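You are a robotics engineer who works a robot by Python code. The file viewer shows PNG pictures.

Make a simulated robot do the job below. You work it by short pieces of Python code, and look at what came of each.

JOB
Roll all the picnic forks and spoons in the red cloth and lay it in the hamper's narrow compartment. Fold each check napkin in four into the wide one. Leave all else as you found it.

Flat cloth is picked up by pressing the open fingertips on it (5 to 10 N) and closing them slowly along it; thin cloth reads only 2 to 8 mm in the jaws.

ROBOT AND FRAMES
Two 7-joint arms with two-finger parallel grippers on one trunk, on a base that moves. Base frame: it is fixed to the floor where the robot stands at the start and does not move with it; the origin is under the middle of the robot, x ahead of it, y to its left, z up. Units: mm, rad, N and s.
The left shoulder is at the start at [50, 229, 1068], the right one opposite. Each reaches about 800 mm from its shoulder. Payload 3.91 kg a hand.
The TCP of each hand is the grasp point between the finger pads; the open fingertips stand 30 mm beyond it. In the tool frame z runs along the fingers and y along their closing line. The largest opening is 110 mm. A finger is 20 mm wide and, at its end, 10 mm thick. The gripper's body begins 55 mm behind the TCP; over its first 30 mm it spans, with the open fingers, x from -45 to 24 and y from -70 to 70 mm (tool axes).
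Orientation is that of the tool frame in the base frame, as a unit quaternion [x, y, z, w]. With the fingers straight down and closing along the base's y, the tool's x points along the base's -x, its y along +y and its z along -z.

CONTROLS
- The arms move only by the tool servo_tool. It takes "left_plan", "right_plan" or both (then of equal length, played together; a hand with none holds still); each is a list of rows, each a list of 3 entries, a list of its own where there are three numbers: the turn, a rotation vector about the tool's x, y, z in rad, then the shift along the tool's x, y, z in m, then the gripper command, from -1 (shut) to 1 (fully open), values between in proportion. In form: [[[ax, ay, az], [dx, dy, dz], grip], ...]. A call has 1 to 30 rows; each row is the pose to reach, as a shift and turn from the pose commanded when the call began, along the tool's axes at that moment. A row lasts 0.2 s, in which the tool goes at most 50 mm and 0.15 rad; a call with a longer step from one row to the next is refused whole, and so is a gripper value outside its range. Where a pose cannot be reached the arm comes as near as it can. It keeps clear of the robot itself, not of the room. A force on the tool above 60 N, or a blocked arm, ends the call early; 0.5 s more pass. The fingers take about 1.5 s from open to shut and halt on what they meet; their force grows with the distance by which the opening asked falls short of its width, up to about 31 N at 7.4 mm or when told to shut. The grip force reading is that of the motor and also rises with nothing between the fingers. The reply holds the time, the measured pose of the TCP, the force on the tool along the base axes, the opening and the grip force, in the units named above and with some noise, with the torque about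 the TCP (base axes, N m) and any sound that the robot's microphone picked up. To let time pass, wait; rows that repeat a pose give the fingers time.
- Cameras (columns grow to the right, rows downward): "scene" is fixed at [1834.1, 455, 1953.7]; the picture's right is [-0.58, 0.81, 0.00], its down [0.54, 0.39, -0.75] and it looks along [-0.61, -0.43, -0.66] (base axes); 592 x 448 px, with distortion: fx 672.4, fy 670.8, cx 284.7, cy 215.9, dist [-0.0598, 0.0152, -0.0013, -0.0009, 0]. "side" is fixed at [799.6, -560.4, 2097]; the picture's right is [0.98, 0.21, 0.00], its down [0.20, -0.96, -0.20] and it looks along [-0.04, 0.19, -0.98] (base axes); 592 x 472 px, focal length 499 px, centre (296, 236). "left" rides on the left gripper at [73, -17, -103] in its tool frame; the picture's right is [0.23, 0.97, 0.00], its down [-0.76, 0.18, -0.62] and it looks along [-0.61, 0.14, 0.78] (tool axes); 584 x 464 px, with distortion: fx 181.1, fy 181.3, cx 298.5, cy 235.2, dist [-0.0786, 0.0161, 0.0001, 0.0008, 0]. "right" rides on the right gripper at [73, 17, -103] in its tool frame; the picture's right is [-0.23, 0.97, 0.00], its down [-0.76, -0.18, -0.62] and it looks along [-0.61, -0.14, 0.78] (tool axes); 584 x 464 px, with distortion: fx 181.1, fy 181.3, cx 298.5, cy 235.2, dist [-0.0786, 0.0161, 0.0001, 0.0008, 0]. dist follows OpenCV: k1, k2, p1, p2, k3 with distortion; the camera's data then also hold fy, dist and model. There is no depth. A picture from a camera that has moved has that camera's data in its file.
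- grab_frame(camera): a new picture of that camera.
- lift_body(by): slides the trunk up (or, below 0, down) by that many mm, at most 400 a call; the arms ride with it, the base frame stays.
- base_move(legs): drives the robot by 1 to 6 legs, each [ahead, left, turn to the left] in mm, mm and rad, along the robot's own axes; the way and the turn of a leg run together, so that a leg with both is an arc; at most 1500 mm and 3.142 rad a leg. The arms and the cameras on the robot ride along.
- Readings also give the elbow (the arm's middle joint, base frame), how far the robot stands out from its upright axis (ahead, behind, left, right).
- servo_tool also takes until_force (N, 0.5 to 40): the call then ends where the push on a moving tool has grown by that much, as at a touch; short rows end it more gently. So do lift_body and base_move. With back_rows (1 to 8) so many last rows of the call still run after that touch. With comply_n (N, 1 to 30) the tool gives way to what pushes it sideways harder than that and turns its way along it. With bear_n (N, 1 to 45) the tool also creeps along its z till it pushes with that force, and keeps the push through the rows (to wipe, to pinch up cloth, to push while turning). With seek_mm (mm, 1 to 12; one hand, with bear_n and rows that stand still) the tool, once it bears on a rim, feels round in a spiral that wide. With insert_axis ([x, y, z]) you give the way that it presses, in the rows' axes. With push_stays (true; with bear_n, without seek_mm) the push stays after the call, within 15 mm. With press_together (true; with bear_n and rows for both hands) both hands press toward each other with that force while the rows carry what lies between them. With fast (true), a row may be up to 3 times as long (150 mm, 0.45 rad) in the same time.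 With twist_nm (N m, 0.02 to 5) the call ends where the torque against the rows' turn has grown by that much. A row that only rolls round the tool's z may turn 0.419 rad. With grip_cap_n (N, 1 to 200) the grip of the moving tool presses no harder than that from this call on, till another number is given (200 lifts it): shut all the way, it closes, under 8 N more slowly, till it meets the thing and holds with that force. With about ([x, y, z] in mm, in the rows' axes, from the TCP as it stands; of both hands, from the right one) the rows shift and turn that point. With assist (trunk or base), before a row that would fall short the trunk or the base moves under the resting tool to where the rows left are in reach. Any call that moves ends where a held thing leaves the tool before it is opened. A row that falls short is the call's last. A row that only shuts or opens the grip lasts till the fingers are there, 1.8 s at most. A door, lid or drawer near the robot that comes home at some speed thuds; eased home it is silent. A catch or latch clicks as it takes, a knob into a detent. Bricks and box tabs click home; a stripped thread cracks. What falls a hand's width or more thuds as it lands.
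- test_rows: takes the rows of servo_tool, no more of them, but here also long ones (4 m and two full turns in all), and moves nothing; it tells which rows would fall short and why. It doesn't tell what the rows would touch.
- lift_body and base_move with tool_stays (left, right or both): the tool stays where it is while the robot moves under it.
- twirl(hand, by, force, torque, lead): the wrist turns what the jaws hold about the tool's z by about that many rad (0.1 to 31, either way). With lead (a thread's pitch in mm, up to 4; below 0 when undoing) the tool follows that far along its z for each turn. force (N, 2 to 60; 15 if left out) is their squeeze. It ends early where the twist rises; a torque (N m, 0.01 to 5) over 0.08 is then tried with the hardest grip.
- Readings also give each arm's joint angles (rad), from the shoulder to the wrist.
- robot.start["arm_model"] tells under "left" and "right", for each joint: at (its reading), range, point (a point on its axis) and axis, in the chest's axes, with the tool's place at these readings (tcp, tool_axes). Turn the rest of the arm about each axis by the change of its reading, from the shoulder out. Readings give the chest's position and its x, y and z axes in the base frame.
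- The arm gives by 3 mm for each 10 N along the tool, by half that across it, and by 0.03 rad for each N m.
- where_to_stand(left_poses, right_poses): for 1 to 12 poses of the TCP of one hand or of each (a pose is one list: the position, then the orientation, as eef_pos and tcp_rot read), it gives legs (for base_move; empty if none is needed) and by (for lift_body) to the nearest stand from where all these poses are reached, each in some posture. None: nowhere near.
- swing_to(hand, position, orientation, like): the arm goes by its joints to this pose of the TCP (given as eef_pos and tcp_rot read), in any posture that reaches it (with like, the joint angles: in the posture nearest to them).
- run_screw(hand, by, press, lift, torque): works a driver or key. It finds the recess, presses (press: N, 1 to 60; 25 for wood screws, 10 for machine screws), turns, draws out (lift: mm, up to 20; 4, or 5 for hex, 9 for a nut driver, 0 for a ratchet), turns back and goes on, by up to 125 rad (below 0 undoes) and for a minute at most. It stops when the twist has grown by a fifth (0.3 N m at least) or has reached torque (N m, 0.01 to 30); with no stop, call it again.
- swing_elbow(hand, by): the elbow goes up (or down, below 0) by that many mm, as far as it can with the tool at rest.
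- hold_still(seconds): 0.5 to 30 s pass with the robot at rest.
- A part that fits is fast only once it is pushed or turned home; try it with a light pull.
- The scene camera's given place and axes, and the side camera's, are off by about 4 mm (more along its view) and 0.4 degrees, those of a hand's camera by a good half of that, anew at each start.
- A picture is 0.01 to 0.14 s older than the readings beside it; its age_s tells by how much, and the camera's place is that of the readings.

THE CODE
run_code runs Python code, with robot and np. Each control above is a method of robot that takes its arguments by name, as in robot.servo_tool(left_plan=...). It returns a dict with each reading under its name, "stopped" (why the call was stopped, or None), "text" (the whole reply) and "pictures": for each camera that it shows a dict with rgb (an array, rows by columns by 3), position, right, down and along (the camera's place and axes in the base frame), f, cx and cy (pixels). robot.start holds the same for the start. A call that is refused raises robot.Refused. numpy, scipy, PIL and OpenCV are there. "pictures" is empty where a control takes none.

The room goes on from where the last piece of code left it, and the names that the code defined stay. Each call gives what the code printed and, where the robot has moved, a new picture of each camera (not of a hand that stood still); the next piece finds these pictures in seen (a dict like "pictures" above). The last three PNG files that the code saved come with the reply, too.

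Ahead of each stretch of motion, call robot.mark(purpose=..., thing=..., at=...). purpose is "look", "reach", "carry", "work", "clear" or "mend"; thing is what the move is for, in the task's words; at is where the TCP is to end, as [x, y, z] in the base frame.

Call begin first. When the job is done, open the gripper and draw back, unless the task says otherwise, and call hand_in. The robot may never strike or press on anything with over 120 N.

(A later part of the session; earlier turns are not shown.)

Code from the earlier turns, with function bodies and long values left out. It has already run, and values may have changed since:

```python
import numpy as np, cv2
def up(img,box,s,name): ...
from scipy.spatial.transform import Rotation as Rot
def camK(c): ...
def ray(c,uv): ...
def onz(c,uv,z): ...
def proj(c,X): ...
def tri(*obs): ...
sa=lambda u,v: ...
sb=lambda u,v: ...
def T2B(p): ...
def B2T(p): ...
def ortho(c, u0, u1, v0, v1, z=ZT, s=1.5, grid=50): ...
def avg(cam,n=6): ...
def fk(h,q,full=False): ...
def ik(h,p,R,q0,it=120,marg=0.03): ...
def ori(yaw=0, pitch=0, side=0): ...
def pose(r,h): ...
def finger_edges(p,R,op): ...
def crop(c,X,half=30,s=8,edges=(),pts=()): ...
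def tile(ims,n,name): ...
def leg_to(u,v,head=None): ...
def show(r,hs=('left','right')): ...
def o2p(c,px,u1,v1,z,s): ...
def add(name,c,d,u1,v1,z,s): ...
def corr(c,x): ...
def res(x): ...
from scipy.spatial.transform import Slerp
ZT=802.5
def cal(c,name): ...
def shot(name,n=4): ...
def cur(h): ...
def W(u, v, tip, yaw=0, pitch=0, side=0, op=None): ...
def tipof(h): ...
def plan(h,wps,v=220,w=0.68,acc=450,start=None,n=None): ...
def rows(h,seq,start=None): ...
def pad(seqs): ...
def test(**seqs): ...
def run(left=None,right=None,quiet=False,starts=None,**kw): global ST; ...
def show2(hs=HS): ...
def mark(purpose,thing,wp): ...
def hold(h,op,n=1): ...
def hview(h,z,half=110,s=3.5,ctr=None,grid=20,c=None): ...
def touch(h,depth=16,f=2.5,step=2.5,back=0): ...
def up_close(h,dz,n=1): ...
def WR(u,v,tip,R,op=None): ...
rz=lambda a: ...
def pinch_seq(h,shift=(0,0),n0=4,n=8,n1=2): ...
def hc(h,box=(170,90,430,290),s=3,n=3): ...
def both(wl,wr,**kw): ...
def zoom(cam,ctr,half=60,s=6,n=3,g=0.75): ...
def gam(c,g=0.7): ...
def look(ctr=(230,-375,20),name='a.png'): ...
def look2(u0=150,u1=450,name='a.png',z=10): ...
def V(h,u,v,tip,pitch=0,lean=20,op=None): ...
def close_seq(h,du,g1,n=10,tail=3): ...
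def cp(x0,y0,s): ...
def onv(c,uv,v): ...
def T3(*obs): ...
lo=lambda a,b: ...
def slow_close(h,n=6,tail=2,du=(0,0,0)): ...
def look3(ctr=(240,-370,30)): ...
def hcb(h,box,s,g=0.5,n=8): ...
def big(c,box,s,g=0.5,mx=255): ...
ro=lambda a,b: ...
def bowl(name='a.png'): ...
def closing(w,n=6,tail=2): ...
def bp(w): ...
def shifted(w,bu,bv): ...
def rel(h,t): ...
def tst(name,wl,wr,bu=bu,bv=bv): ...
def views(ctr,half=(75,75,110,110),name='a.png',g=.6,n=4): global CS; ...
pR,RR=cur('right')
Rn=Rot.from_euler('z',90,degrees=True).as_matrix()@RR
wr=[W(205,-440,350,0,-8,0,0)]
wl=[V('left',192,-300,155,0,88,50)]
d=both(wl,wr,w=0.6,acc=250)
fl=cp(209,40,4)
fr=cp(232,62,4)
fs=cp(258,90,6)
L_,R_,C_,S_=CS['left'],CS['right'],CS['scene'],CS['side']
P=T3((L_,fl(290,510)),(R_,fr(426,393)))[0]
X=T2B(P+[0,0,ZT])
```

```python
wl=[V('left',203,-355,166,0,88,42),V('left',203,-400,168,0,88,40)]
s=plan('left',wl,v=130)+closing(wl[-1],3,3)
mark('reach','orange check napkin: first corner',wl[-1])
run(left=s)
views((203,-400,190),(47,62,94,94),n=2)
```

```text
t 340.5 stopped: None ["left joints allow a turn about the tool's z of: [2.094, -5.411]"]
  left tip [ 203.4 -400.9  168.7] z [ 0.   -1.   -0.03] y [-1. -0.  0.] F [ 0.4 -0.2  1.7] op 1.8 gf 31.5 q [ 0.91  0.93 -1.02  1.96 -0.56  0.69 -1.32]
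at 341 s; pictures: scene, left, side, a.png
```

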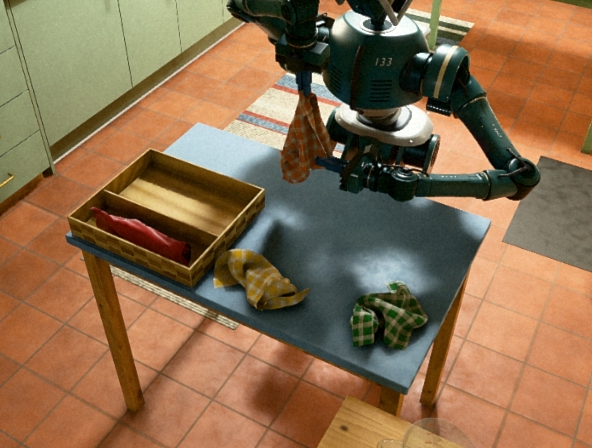

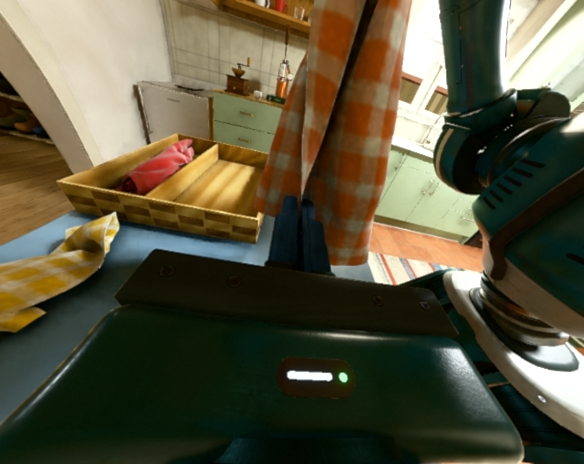

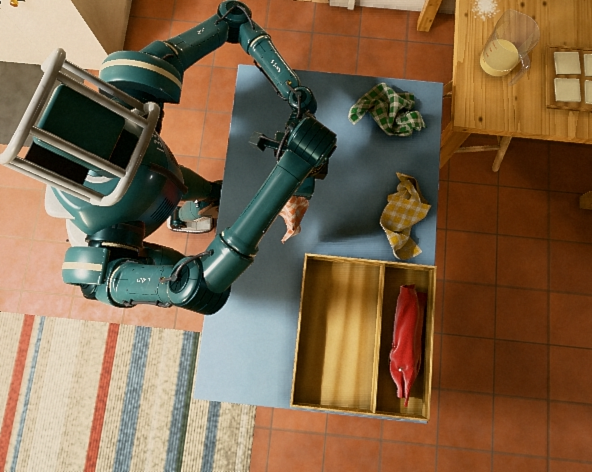

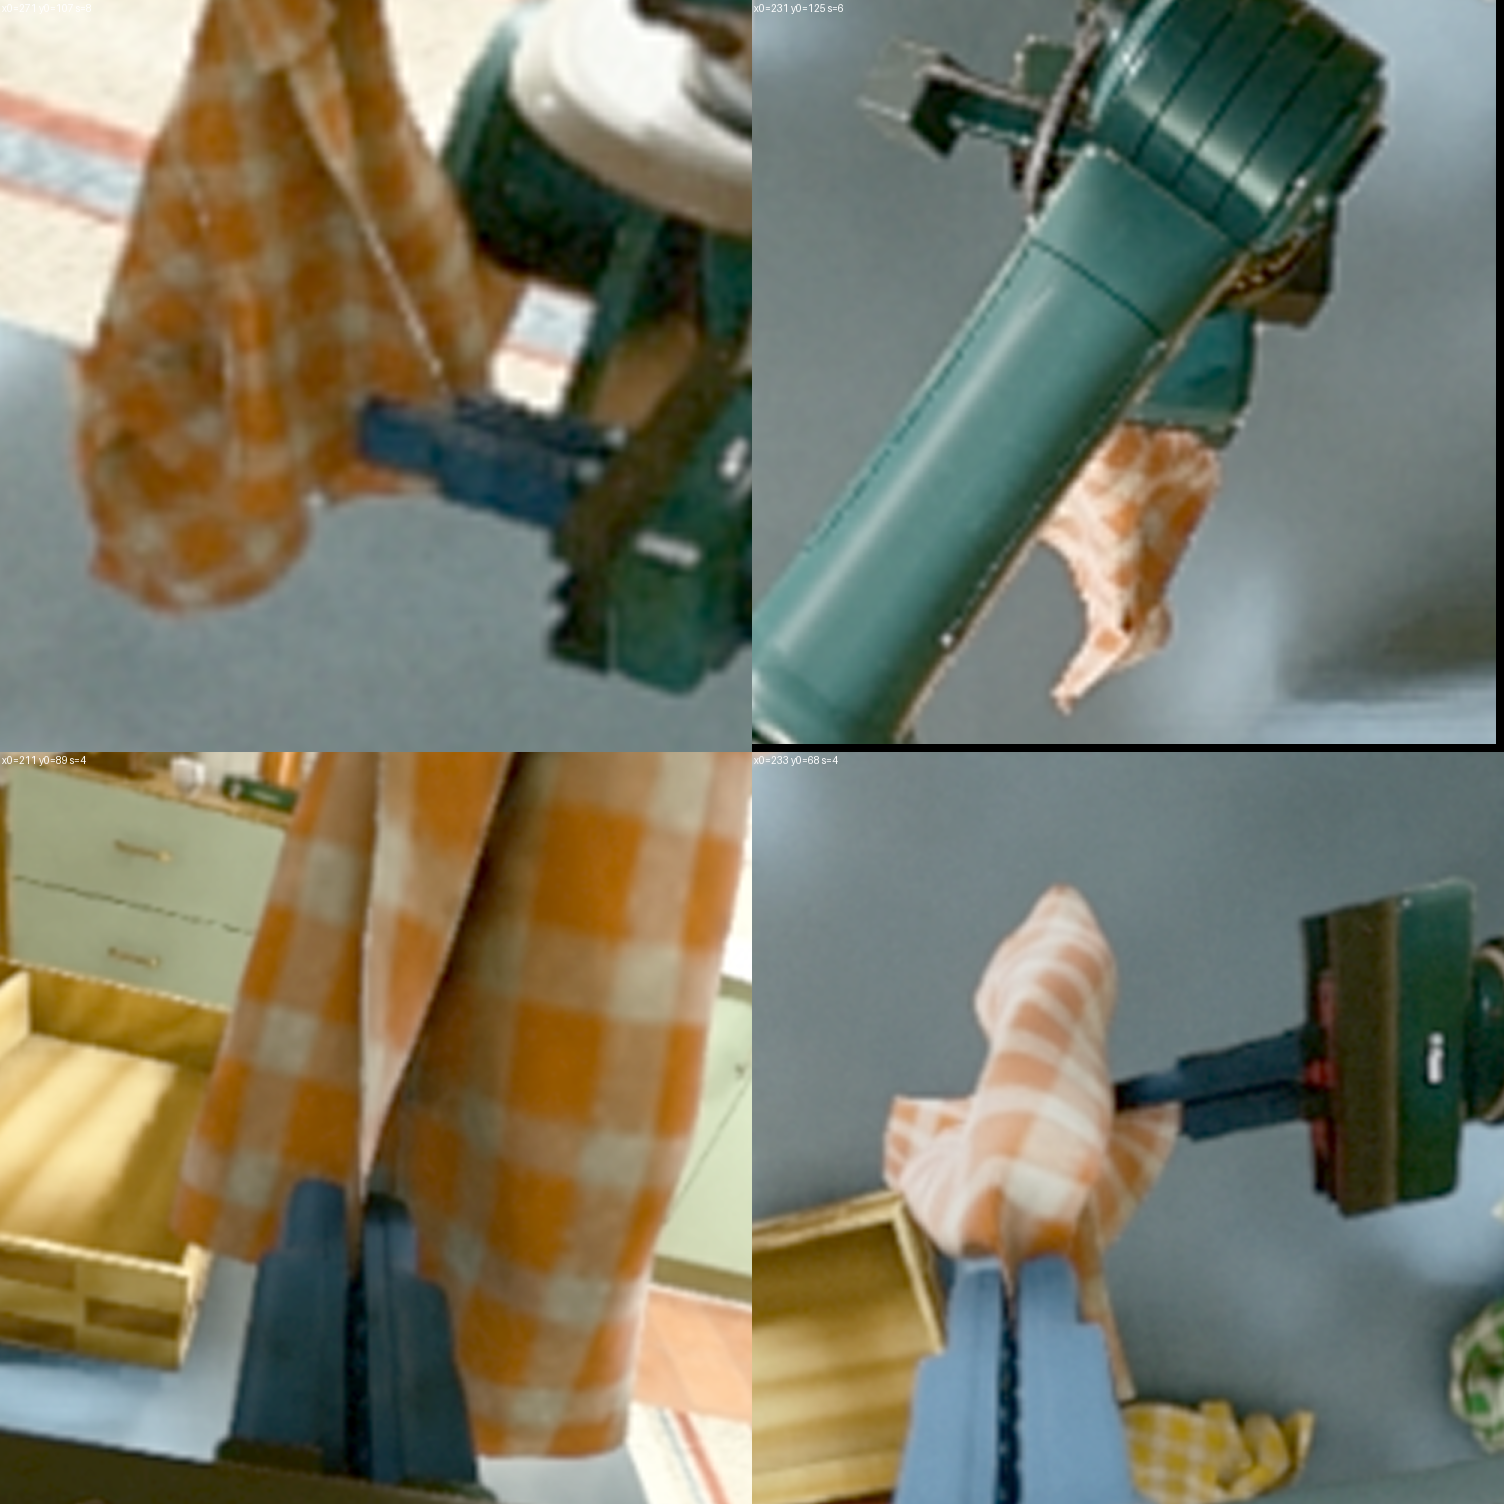

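```python
wl=[V('left',210,-335,235,0,62,0),V('left',220,-335,320,0,38,0),V('left',225,-365,365,0,25,0)]
wr=[WR(212,-495,320,Rot.from_euler('x',12,degrees=True).as_matrix()@ori(-35,0,0),0),V('right',220,-500,260,0,45,0),V('right',225,-475,215,0,68,0)]
d=both(wl,wr)
for a,b in zip(d['left'],d['right']): print(round(np.linalg.norm(a[0]+22*a[1][:,2]-b[0]-22*b[1][:,2])),end=' ')
e=d['right'][-1]
w2=V('right',225,-545,150,0,88,46)
d['right']+= [(e[0],e[1],16.)]+plan('right',[V('right',225,-510,195,0,74,36),w2],start=(e[0],e[1],16.))
test(**d)
```

```text
194 192 192 195 197 196 192 186 180 176 175 176 181 187 188 189 193 196 24 rows: every row is in reach
at 341 s; pictures: scene, side
```

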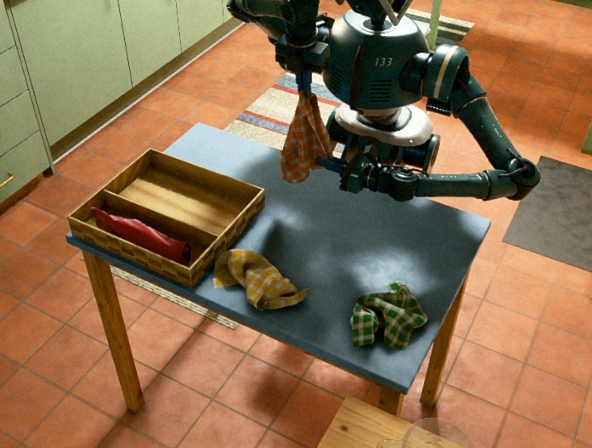

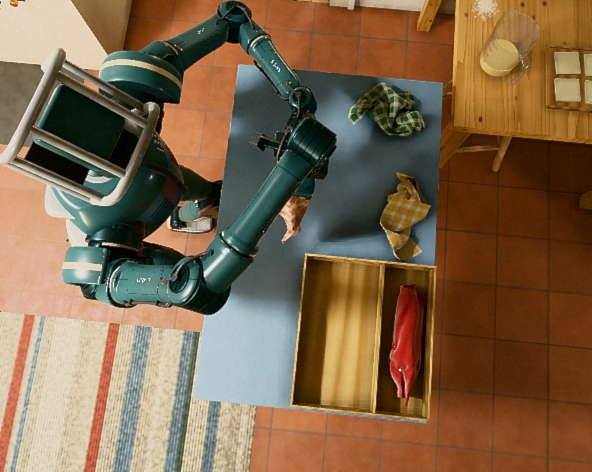

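```python
mark('work','orange check napkin: hang it by one corner',wl[-1])
run(**d)
ST=robot.hold_still(seconds=3)
views((225,-390,200),(75,75,125,125),n=2)
```

```text
t 346.2 stopped: None ["left joints allow a turn about the tool's z of: [2.618, -4.014]", "right joints allow a turn about the tool's z of: [5.236, -1.92]"]
  left tip [ 225.3 -364.3  364.1] z [-0.   -0.42 -0.91] y [-1.  0.  0.] F [ 0.2 -0.5  0.2] op 1.8 gf 31.2 q [ 2.06  0.5  -1.28  1.36 -0.98  1.76 -0.44]
  right tip [ 225.3 -545.2  149.3] z [-0.    1.   -0.03] y [ 1.    0.   -0.01] F [-0.1 -2.7  0.1] op 47.1 gf 0.0 q [ 1.41  1.13 -1.69  1.78  0.02  0.92 -1.85]
at 350 s; pictures: scene, right, left, side, a.png
```

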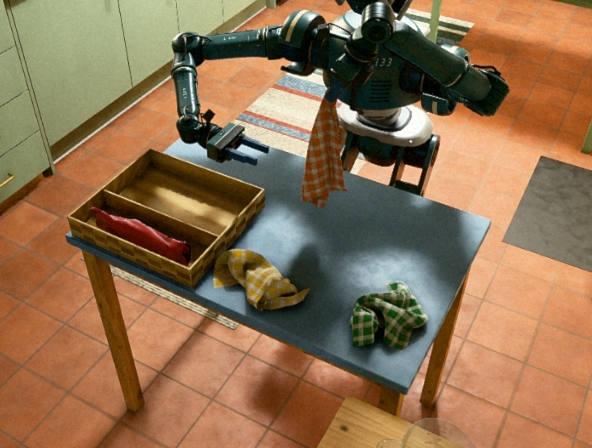

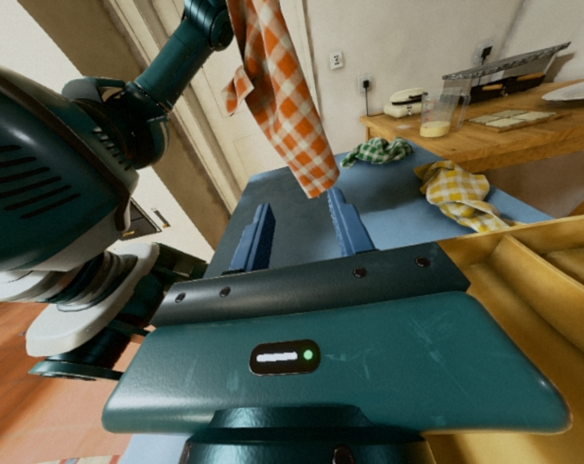

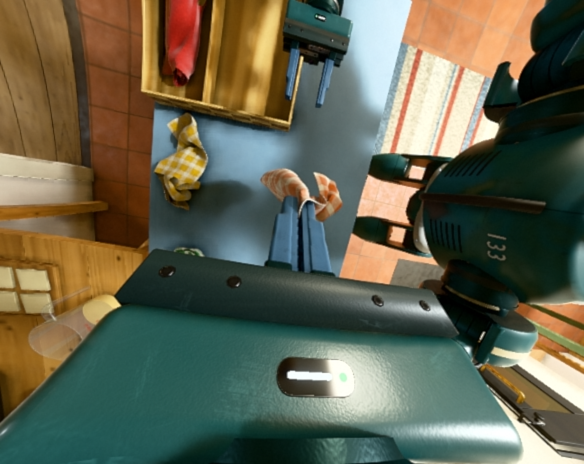

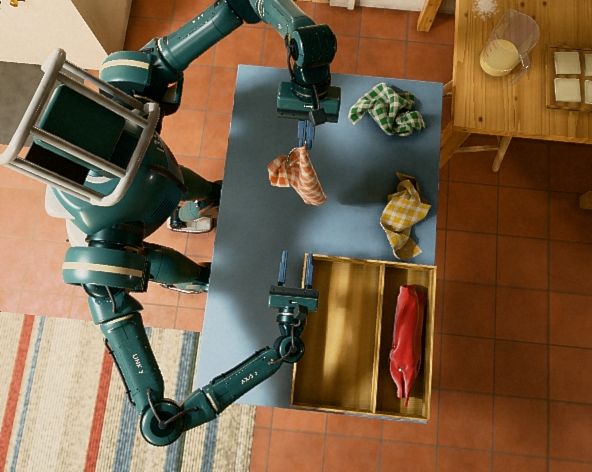

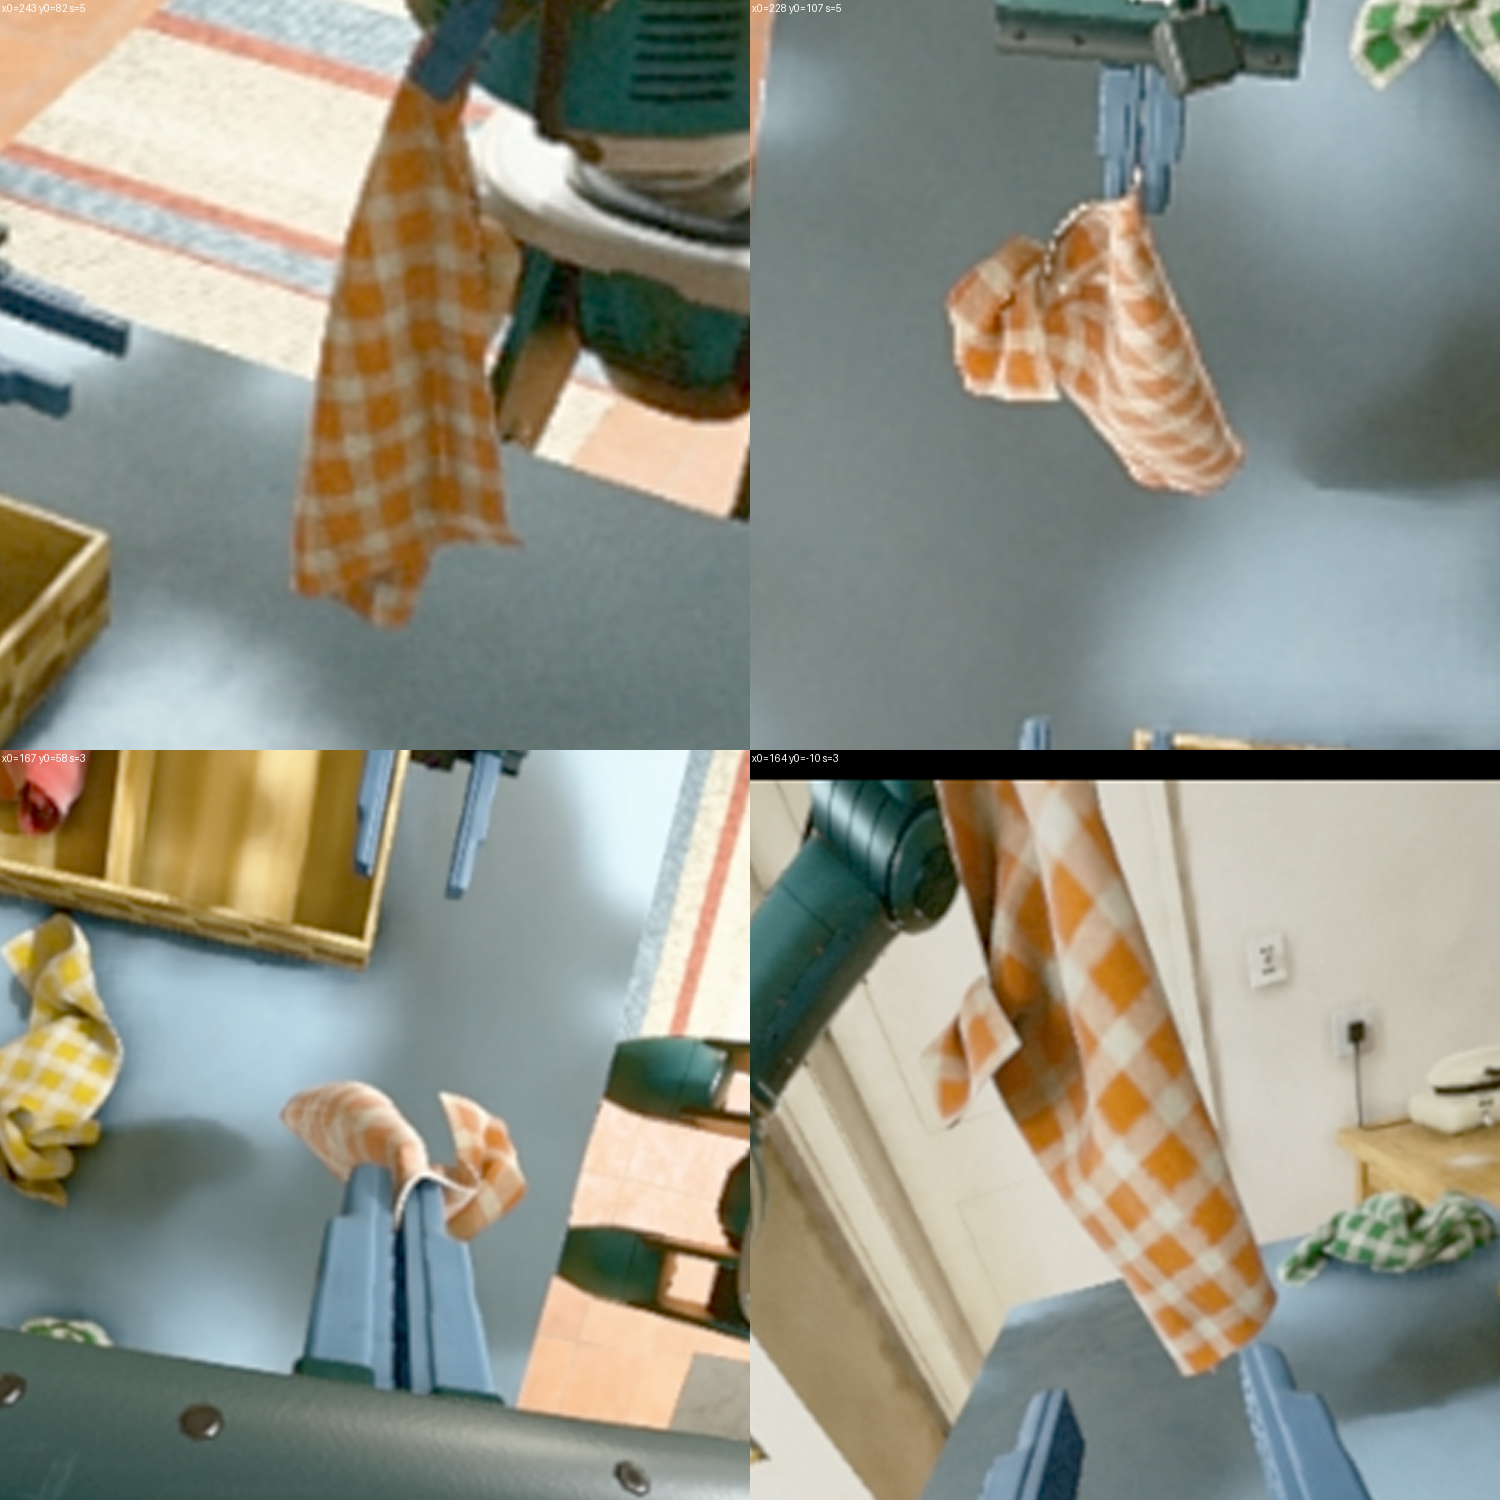

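```python
CS={k:shot(k,4) for k in('scene','side','left','right')}
L_,R_,C_,S_=CS['left'],CS['right'],CS['scene'],CS['side']
fs=cp(243,82,5);fd=cp(228,107,5);fl=cp(167,58,3);fr=cp(164,-10,3)
A=T3((L_,fl(440,342)),(R_,fr(270,295)),(S_,fd(308,398)));print('A',A)
print('low',T3((R_,fr(440,622)),(C_,fs(395,628))))
print('lobe',T3((R_,fr(525,555)),(C_,fs(295,592)),(S_,fd(495,455))))
for v in(-340,-360,-380,-400):print(onv(C_,fs(522,545),v).round())
X=T2B(A[0]+[-15,10,ZT])
tile([crop(gam(R_,.6),X,40,10),crop(gam(L_,.6),X,33,12),crop(gam(S_,.6),X,25,16),crop(gam(C_,.6),T2B([225,-370,ZT+170]),50,8)],2,'a.png')
```

```text
A (array([ 196.2, -412.6,  237.9]), [4.0, 2.6, 2.2])
low (array([ 230.4, -370.4,   57.4]), [3.1, 3.1])
lobe (array([ 283.3, -397.8,  105. ]), [2.8, 3.3, 3.6])
[ 152. -340.   64.]
[ 104. -360.   20.]
[  55. -380.  -23.]
[   6. -400.  -66.]
at 350 s; pictures: a.png
```

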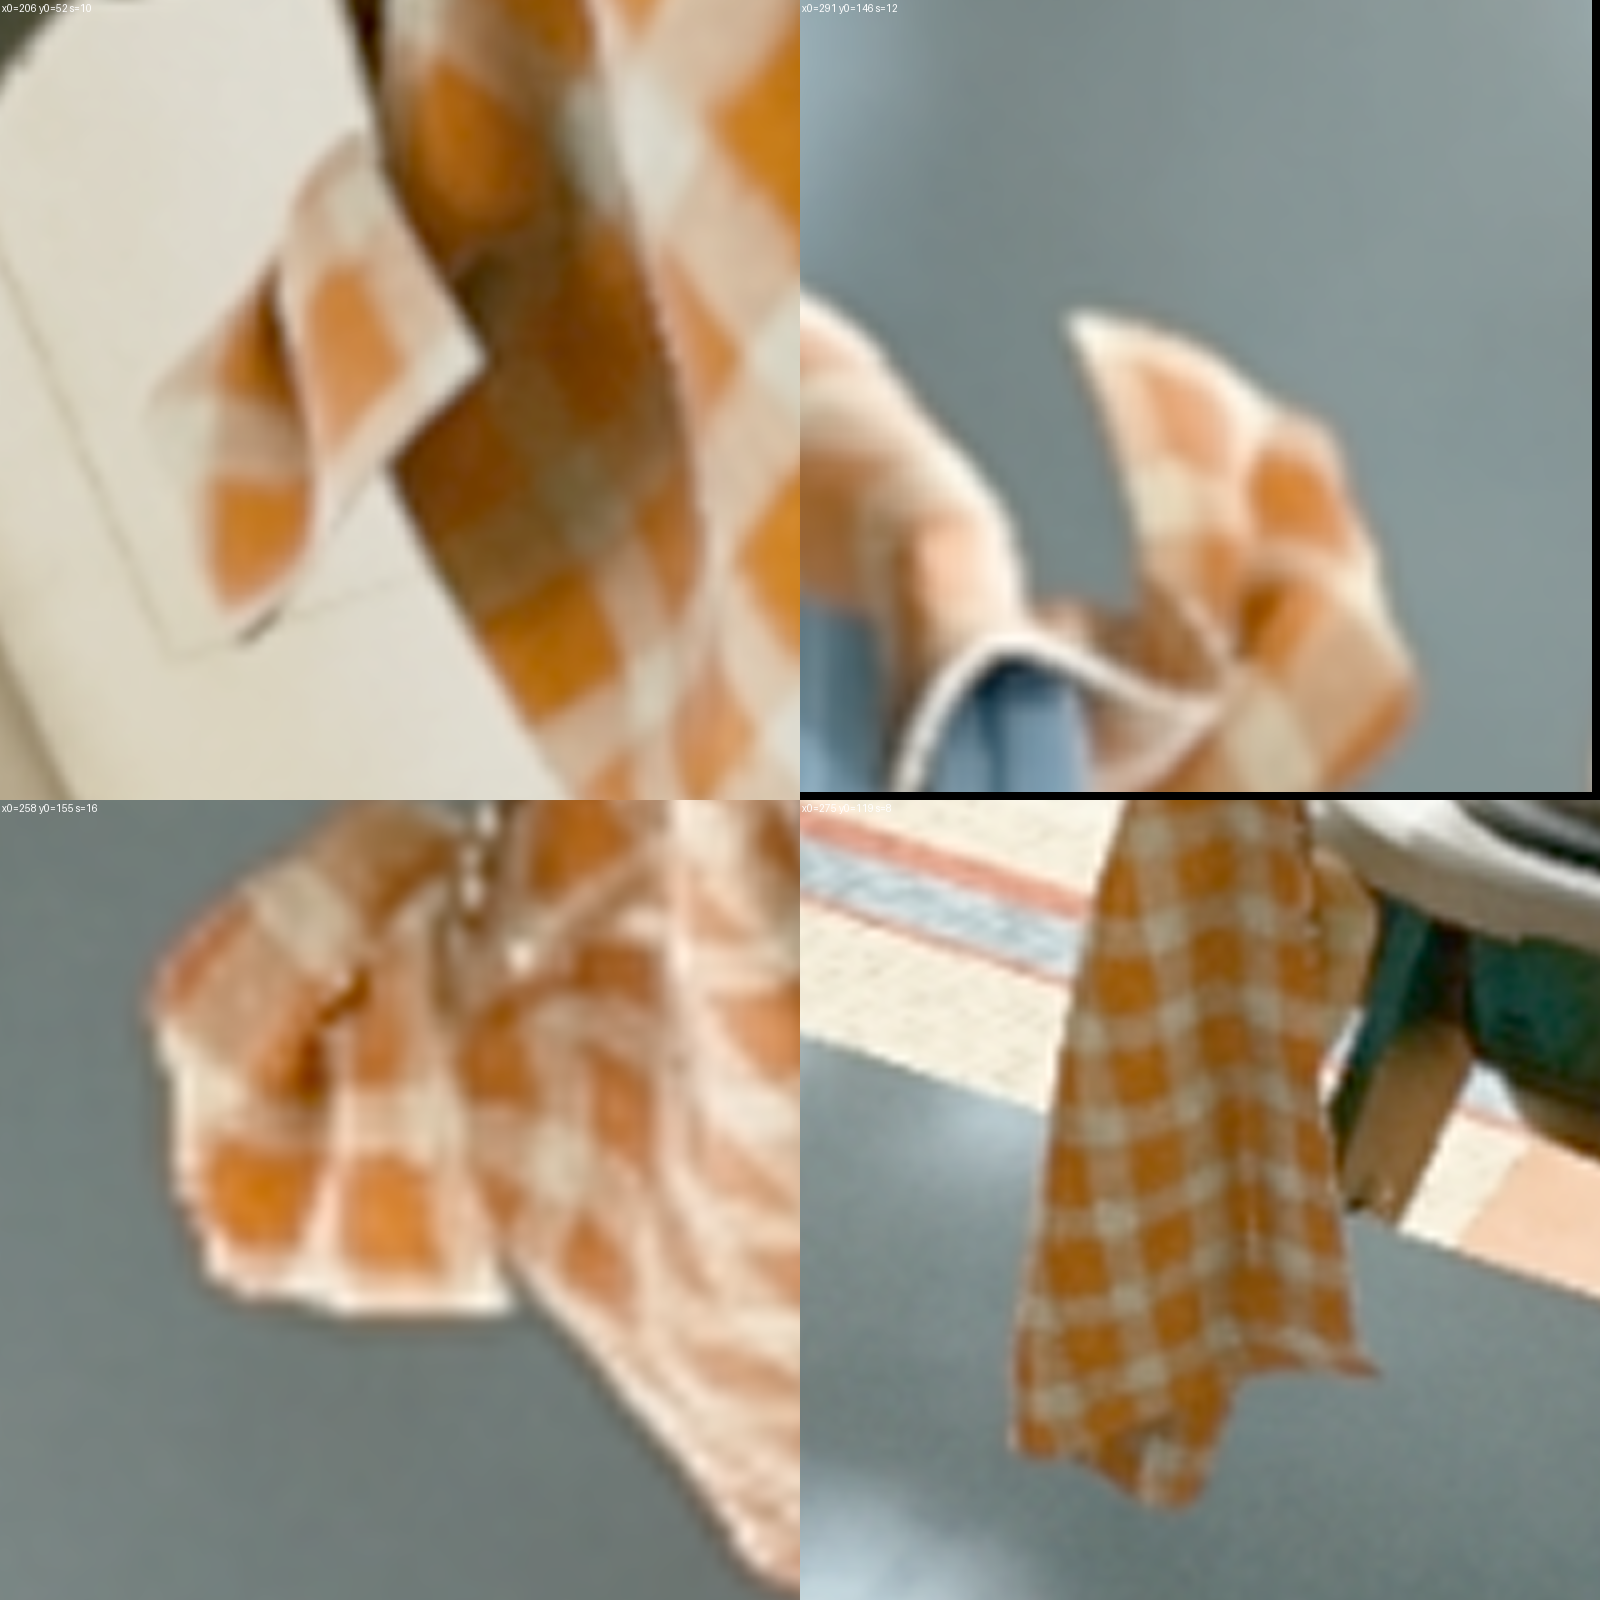

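```python
fr=cp(206,52,10);fl=cp(291,146,12);fd=cp(258,155,16)
P=[T3((R_,fr(485,358)),(L_,fl(268,316)),(S_,fd(515,505))),
T3((R_,fr(350,350)),(L_,fl(385,410)),(S_,fd(395,415))),
T3((R_,fr(255,540)),(L_,fl(490,490)),(S_,fd(260,390))),
T3((R_,fr(345,205)),(L_,fl(365,505)),(S_,fd(420,310))),
T3((R_,fr(185,650)),(L_,fl(530,430)),(S_,fd(210,470)))]
for p in P:print(p)
print('hand cams only')
for a,b in[((485,358),(268,316)),((350,350),(385,410)),((255,540),(490,490)),((345,205),(365,505)),((185,650),(530,430))]:print(T3((R_,fr(*a)),(L_,fl(*b))))
print(B2T(R_['position'])-[0,0,ZT],B2T(L_['position'])-[0,0,ZT])
```

```text
(array([ 197. , -412.3,  238.4]), [2.8, 4.0, 2.2])
(array([ 180.2, -403.5,  243.7]), [3.1, 4.5, 1.8])
(array([ 160. , -397.8,  228.5]), [4.1, 5.0, 1.1])
(array([ 182.8, -391.9,  257.7]), [3.4, 5.1, 2.5])
(array([ 152.3, -408. ,  219.3]), [7.0, 6.7, 0.4])
hand cams only
(array([ 197.1, -410.1,  239.3]), [3.1, 3.1])
(array([ 180.7, -402.2,  244.3]), [3.7, 3.7])
(array([ 160.4, -397.4,  228.8]), [4.6, 4.6])
(array([ 183.3, -389.8,  258.7]), [4.0, 4.0])
(array([ 152.2, -408. ,  219.2]), [6.9, 6.9])
[ 242.88 -675.65  226.8 ] [ 241.72 -373.8   515.3 ]
at 350 s; pictures: none, as the robot has not moved
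```

```python
def frame(z,y):
    z=np.array(z,float);z/=np.linalg.norm(z);y=np.array(y,float);y-=z*(y@z);y/=np.linalg.norm(y);return np.stack([np.cross(y,z),y,z],1)
RG=frame((-0.2,0.9,0.36),(0.3,0.76,-0.57));print(RG.round(2))
G=np.array([180,-397,246.])
w0=WR(*(G-45*RG[:,2]),RG,42)
s=plan('right',[w0]);test(right=s+[WR(*G,RG,42)])
```

```text
[[ 0.88  0.43 -0.2 ]
 [ 0.01  0.42  0.91]
 [ 0.47 -0.8   0.36]]
12 rows: every row is in reach
at 350 s; pictures: scene, side
```

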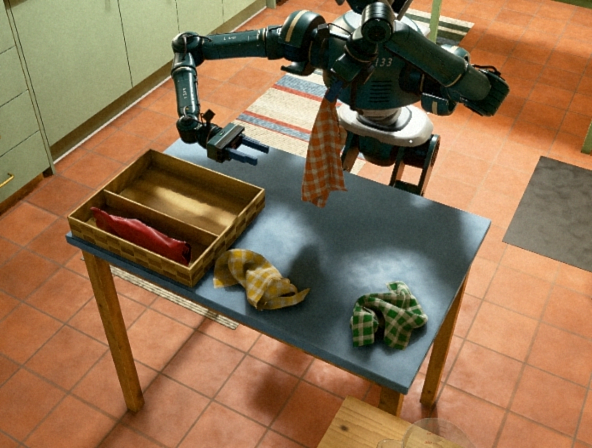

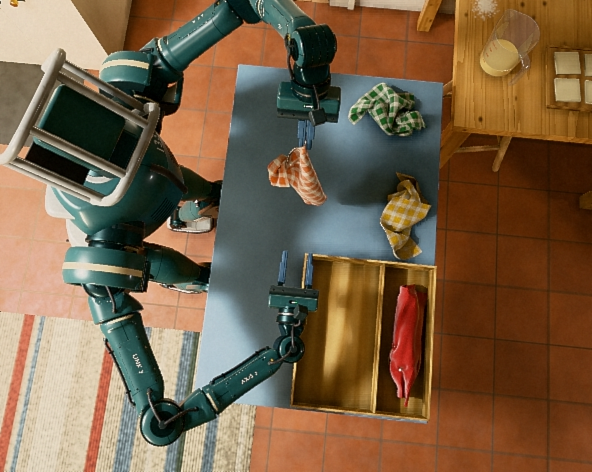

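```python
mark('reach','orange check napkin: second corner',WR(*G,RG,42))
run(right=s)
print(B2T(ST['right_elbow'])-[0,0,ZT])
def tool_pts(h,c,depth=0):
    p,R=cur(h);g=ST[h+'_opening']/2
    return [T2B(p+R@np.array([x,y,30+depth])) for x in(-10,10) for y in(-g,g)]
CS={k:shot(k,3) for k in('scene','side','left','right')}
L_,R_,C_,S_=CS['left'],CS['right'],CS['scene'],CS['side']
X=T2B(G+[0,-10,ZT])
tile([crop(gam(R_,.6),X,66,6,pts=tool_pts('right',R_,45)),crop(gam(L_,.6),X,50,8,pts=tool_pts('right',R_,45)+tool_pts('right',R_,0)),crop(gam(S_,.6),X,33,12,pts=tool_pts('right',R_,0))],2,'a.png')
```

```text
t 352.3 stopped: None ["right joints allow a turn about the tool's z of: [4.538, -3.142]"]
  right tip [ 187.9 -436.9  229.8] z [-0.21  0.91  0.36] y [ 0.43  0.41 -0.8 ] F [-0.6 -3.8  0.3] op 44.2 gf 0.1 q [ 1.42  0.83 -1.72  1.8   0.48  0.98 -1.12]
[  60.36 -871.7   221.5 ]
at 352 s; pictures: scene, right, side, a.png
```

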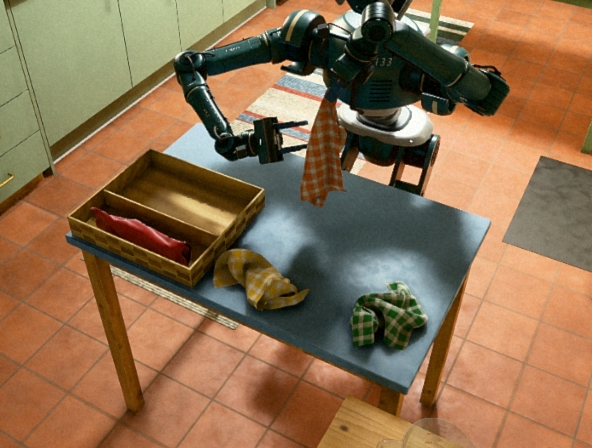

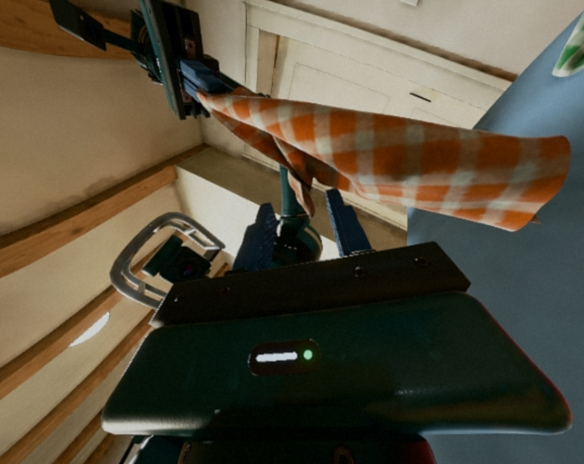

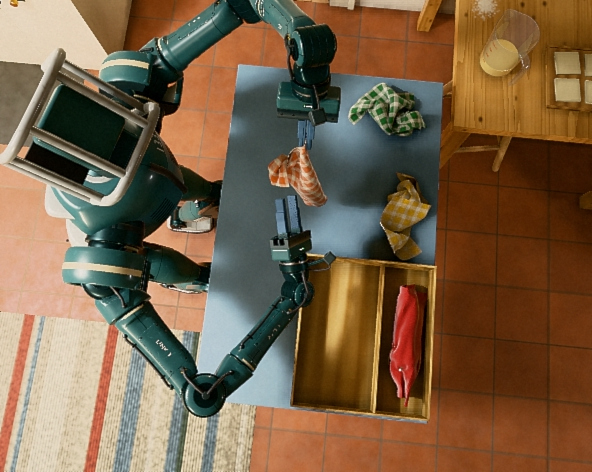

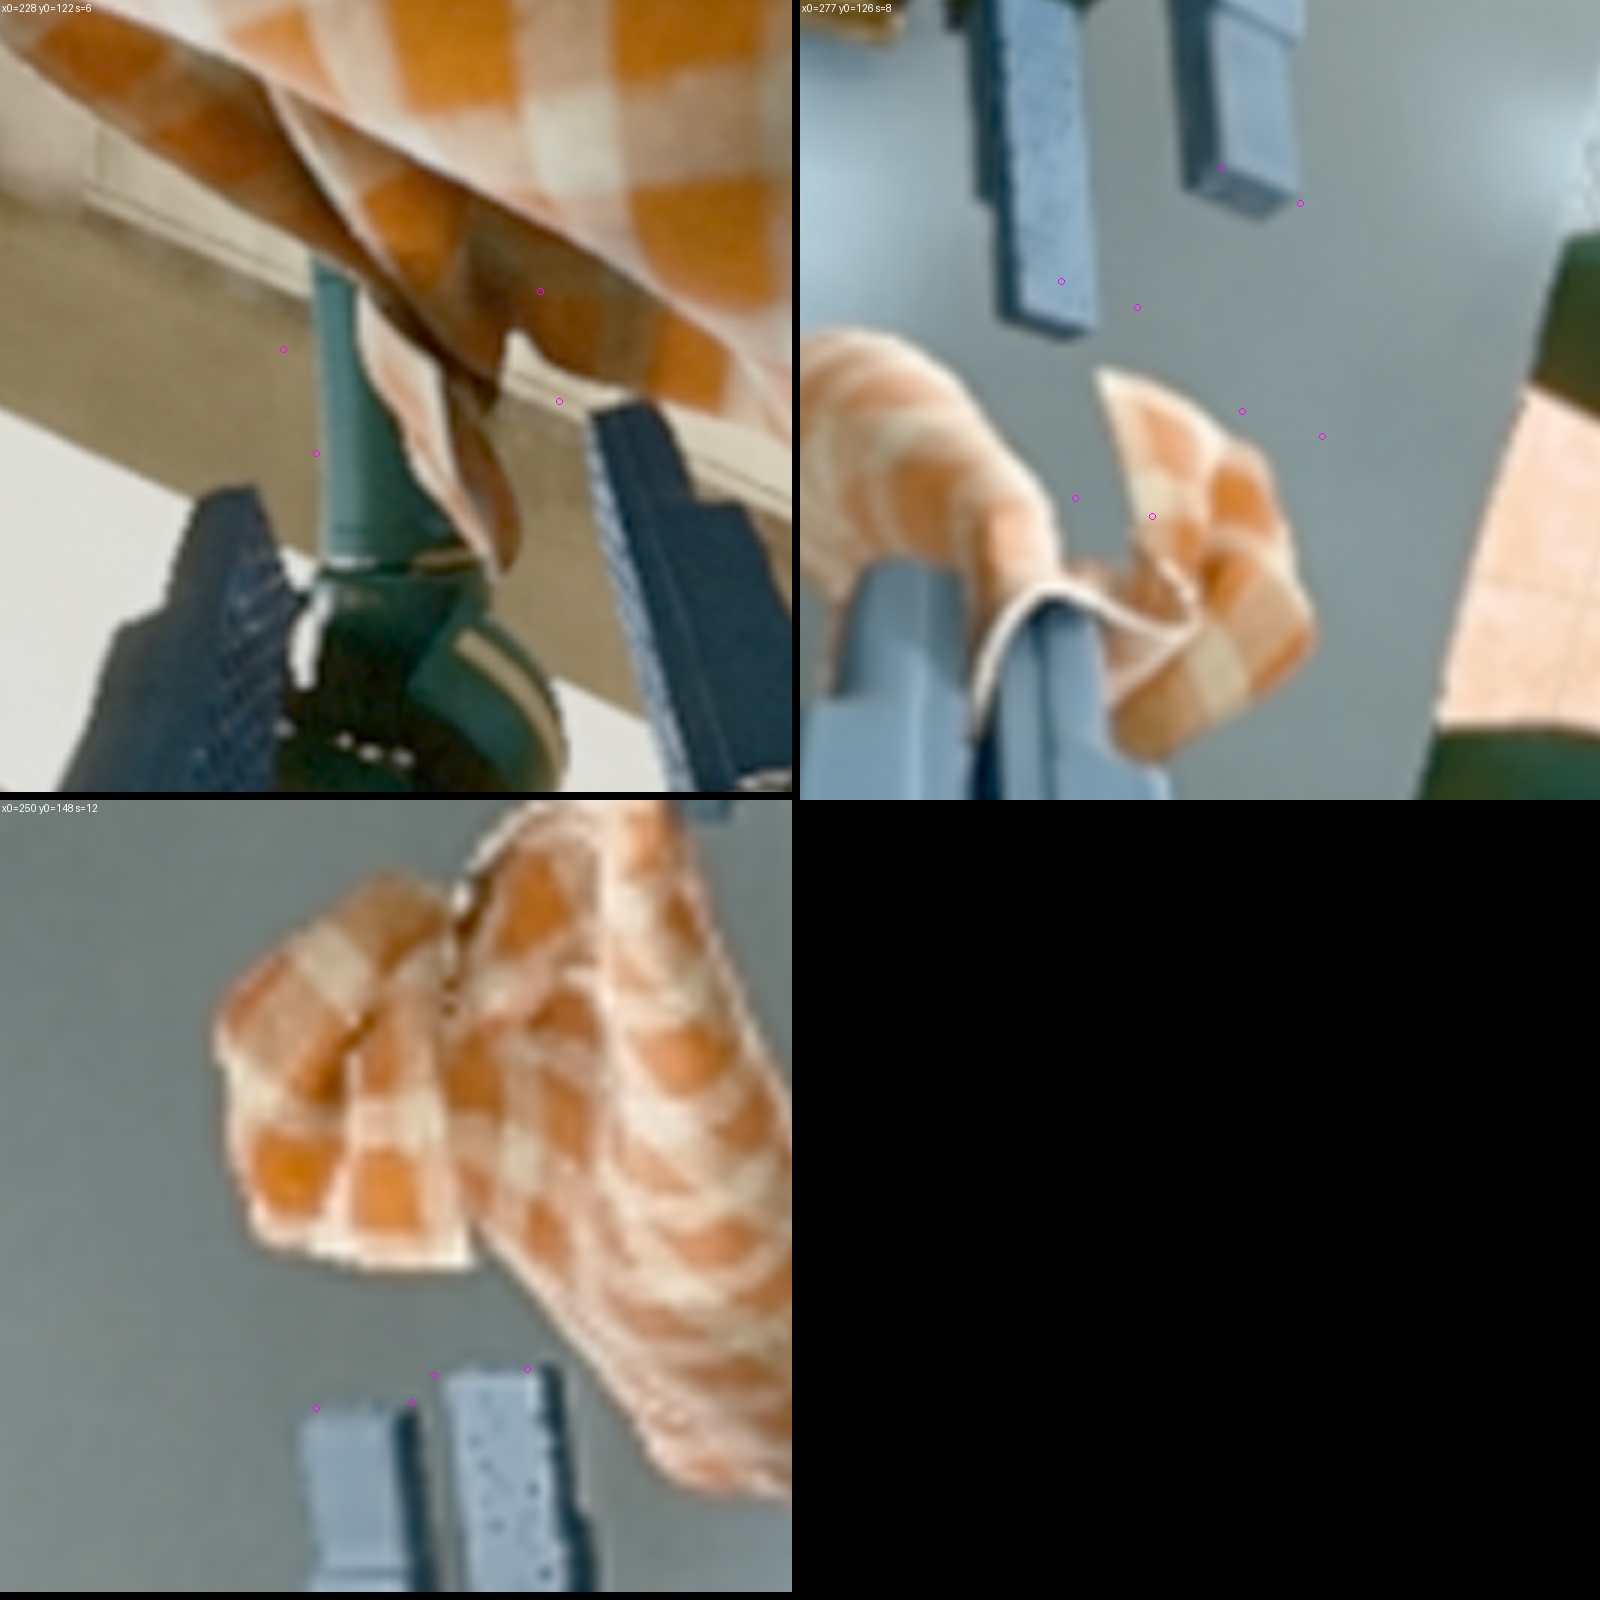

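```python
fr=cp(228,122,6);fl=cp(277,126,8);fd=cp(250,148,12)
p,R=cur('right');tp=tipof('right')
for a,b in[((440,362),(472,465)),((497,572),(255,440)),((362,290),(420,270))]:
    X,e=T3((R_,fr(*a)),(S_,fd(*b)));print(X,e,'tool',(R.T@(X-tp)).round(1))
X,e=T3((R_,fr(440,362)),(L_,fl(298,370)));print(X,e,(R.T@(X-tp)).round(1))
```

```text
[ 194.9 -415.1  238.7] [0.3, 0.3] tool [10.7  4.9 21.6]
[ 154.  -407.9  220.1] [1.2, 1.2] tool [-34.    5.3  30. ]
[ 183.  -387.2  263.4] [0.3, 0.3] tool [12.4 -8.4 58.3]
[ 196.4 -411.7  238.6] [2.8, 2.8] [12.   7.1 24.3]
at 352 s; pictures: none, as the robot has not moved
```

```python
G2=tp+R@np.array([-1.5,1,46])
w=WR(*G2,R,38)
s=plan('right',[w],v=110)+closing(w,3,3)
mark('reach','orange check napkin: second corner',w)
run(right=s)
views((190,-400,245),(47,47,94,62),n=2)
```

```text
t 364.4 stopped: None ["right joints allow a turn about the tool's z of: [4.538, -3.142]"]
  right tip [ 177.6 -394.9  244.8] z [-0.21  0.91  0.36] y [ 0.43  0.42 -0.8 ] F [-0.6 -4.   0.3] op 1.8 gf 2.1 q [ 1.41  0.74 -1.67  1.84  0.51  0.86 -1.14]
at 364 s; pictures: scene, right, side, a.png
```

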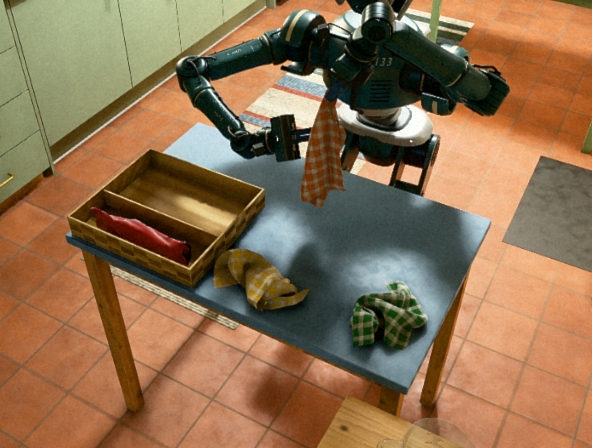

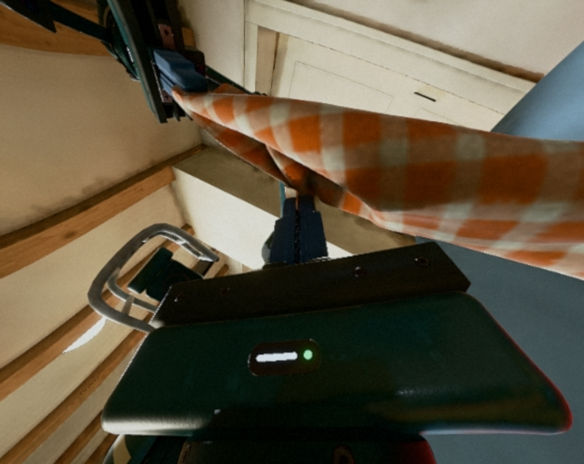

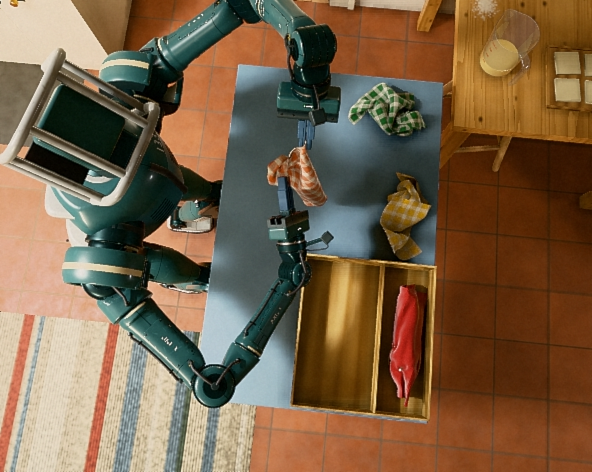

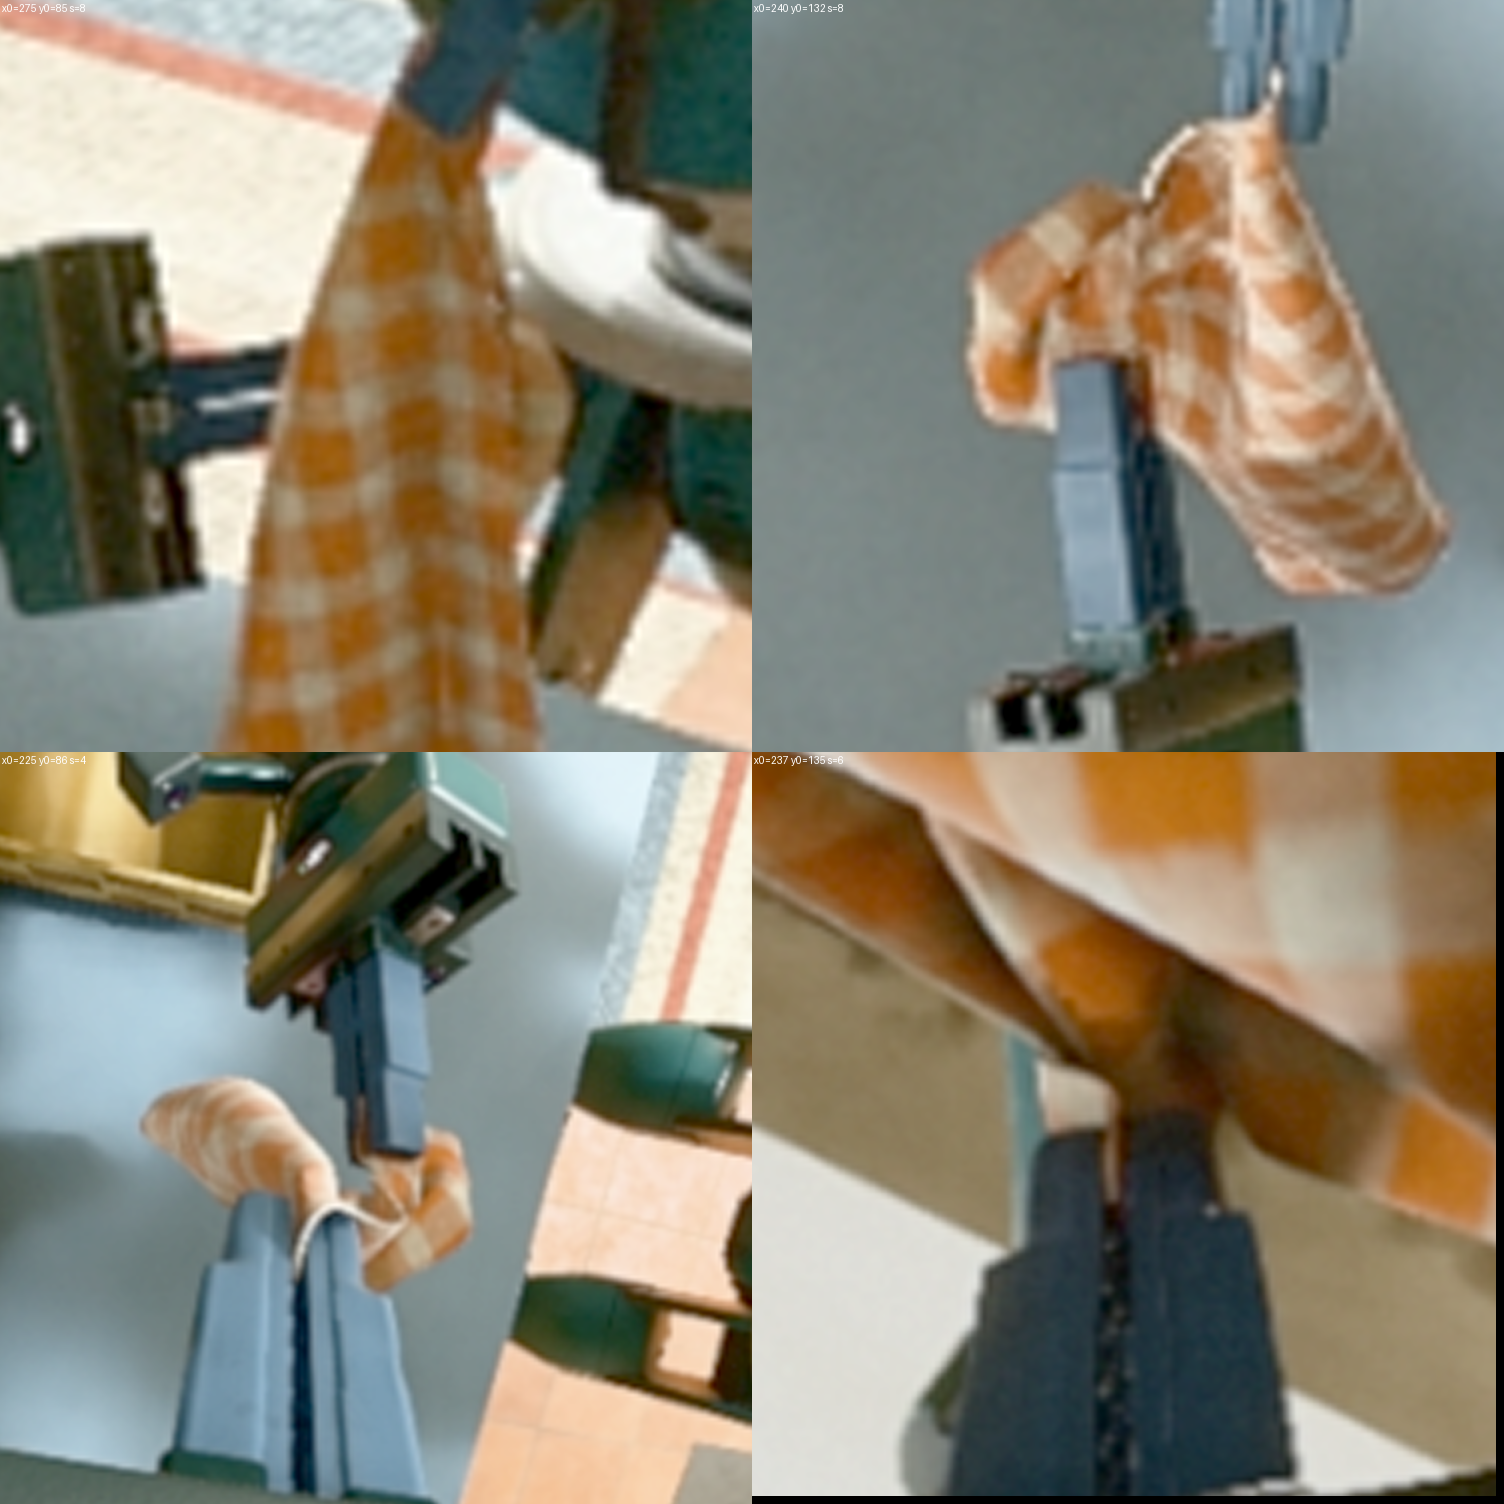

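```python
wl=[V('left',222,-320,335,0,27,0),V('left',220,-275,300,0,30,0)]
wr=[WR(195,-425,265,Slerp([0,1],Rot.from_matrix([cur('right')[1],V('right',0,0,0,0,70)[1]]))(0.5).as_matrix(),0),V('right',220,-440,305,0,70,0)]
d=both(wl,wr,v=150)
for a,b in zip(d['left'],d['right']): print(round(np.linalg.norm(a[0]+30*a[1][:,2]-b[0]-30*b[1][:,2])),end=' ')
test(**d)
mark('work','orange check napkin: spread it',wr[-1])
run(**d,grip_cap_n=22)
views((220,-360,220),(62,62,94,94),n=2)
```

```text
131 128 126 126 128 132 138 146 155 162 165 11 rows: every row is in reach
t 367.2 stopped: None ["left joints allow a turn about the tool's z of: [2.443, -4.014]", "right joints allow a turn about the tool's z of: [4.712, -2.443]"]
  left tip [ 219.5 -275.3  300.3] z [ 0.   -0.5  -0.86] y [-1. -0. -0.] F [ 0.1 -0.5  0.5] op 1.8 gf 18.5 q [ 1.88  0.85 -1.24  1.63 -0.98  1.68 -0.57]
  right tip [ 220.3 -440.2  304.6] z [ 0.01  0.94 -0.34] y [ 1.   -0.01  0.  ] F [-0.1 -1.9 -0.2] op 1.8 gf 18.7 q [ 2.12  0.85 -1.87  1.85 -0.21  0.71 -1.1 ]
at 369 s; pictures: scene, right, left, side, a.png
```

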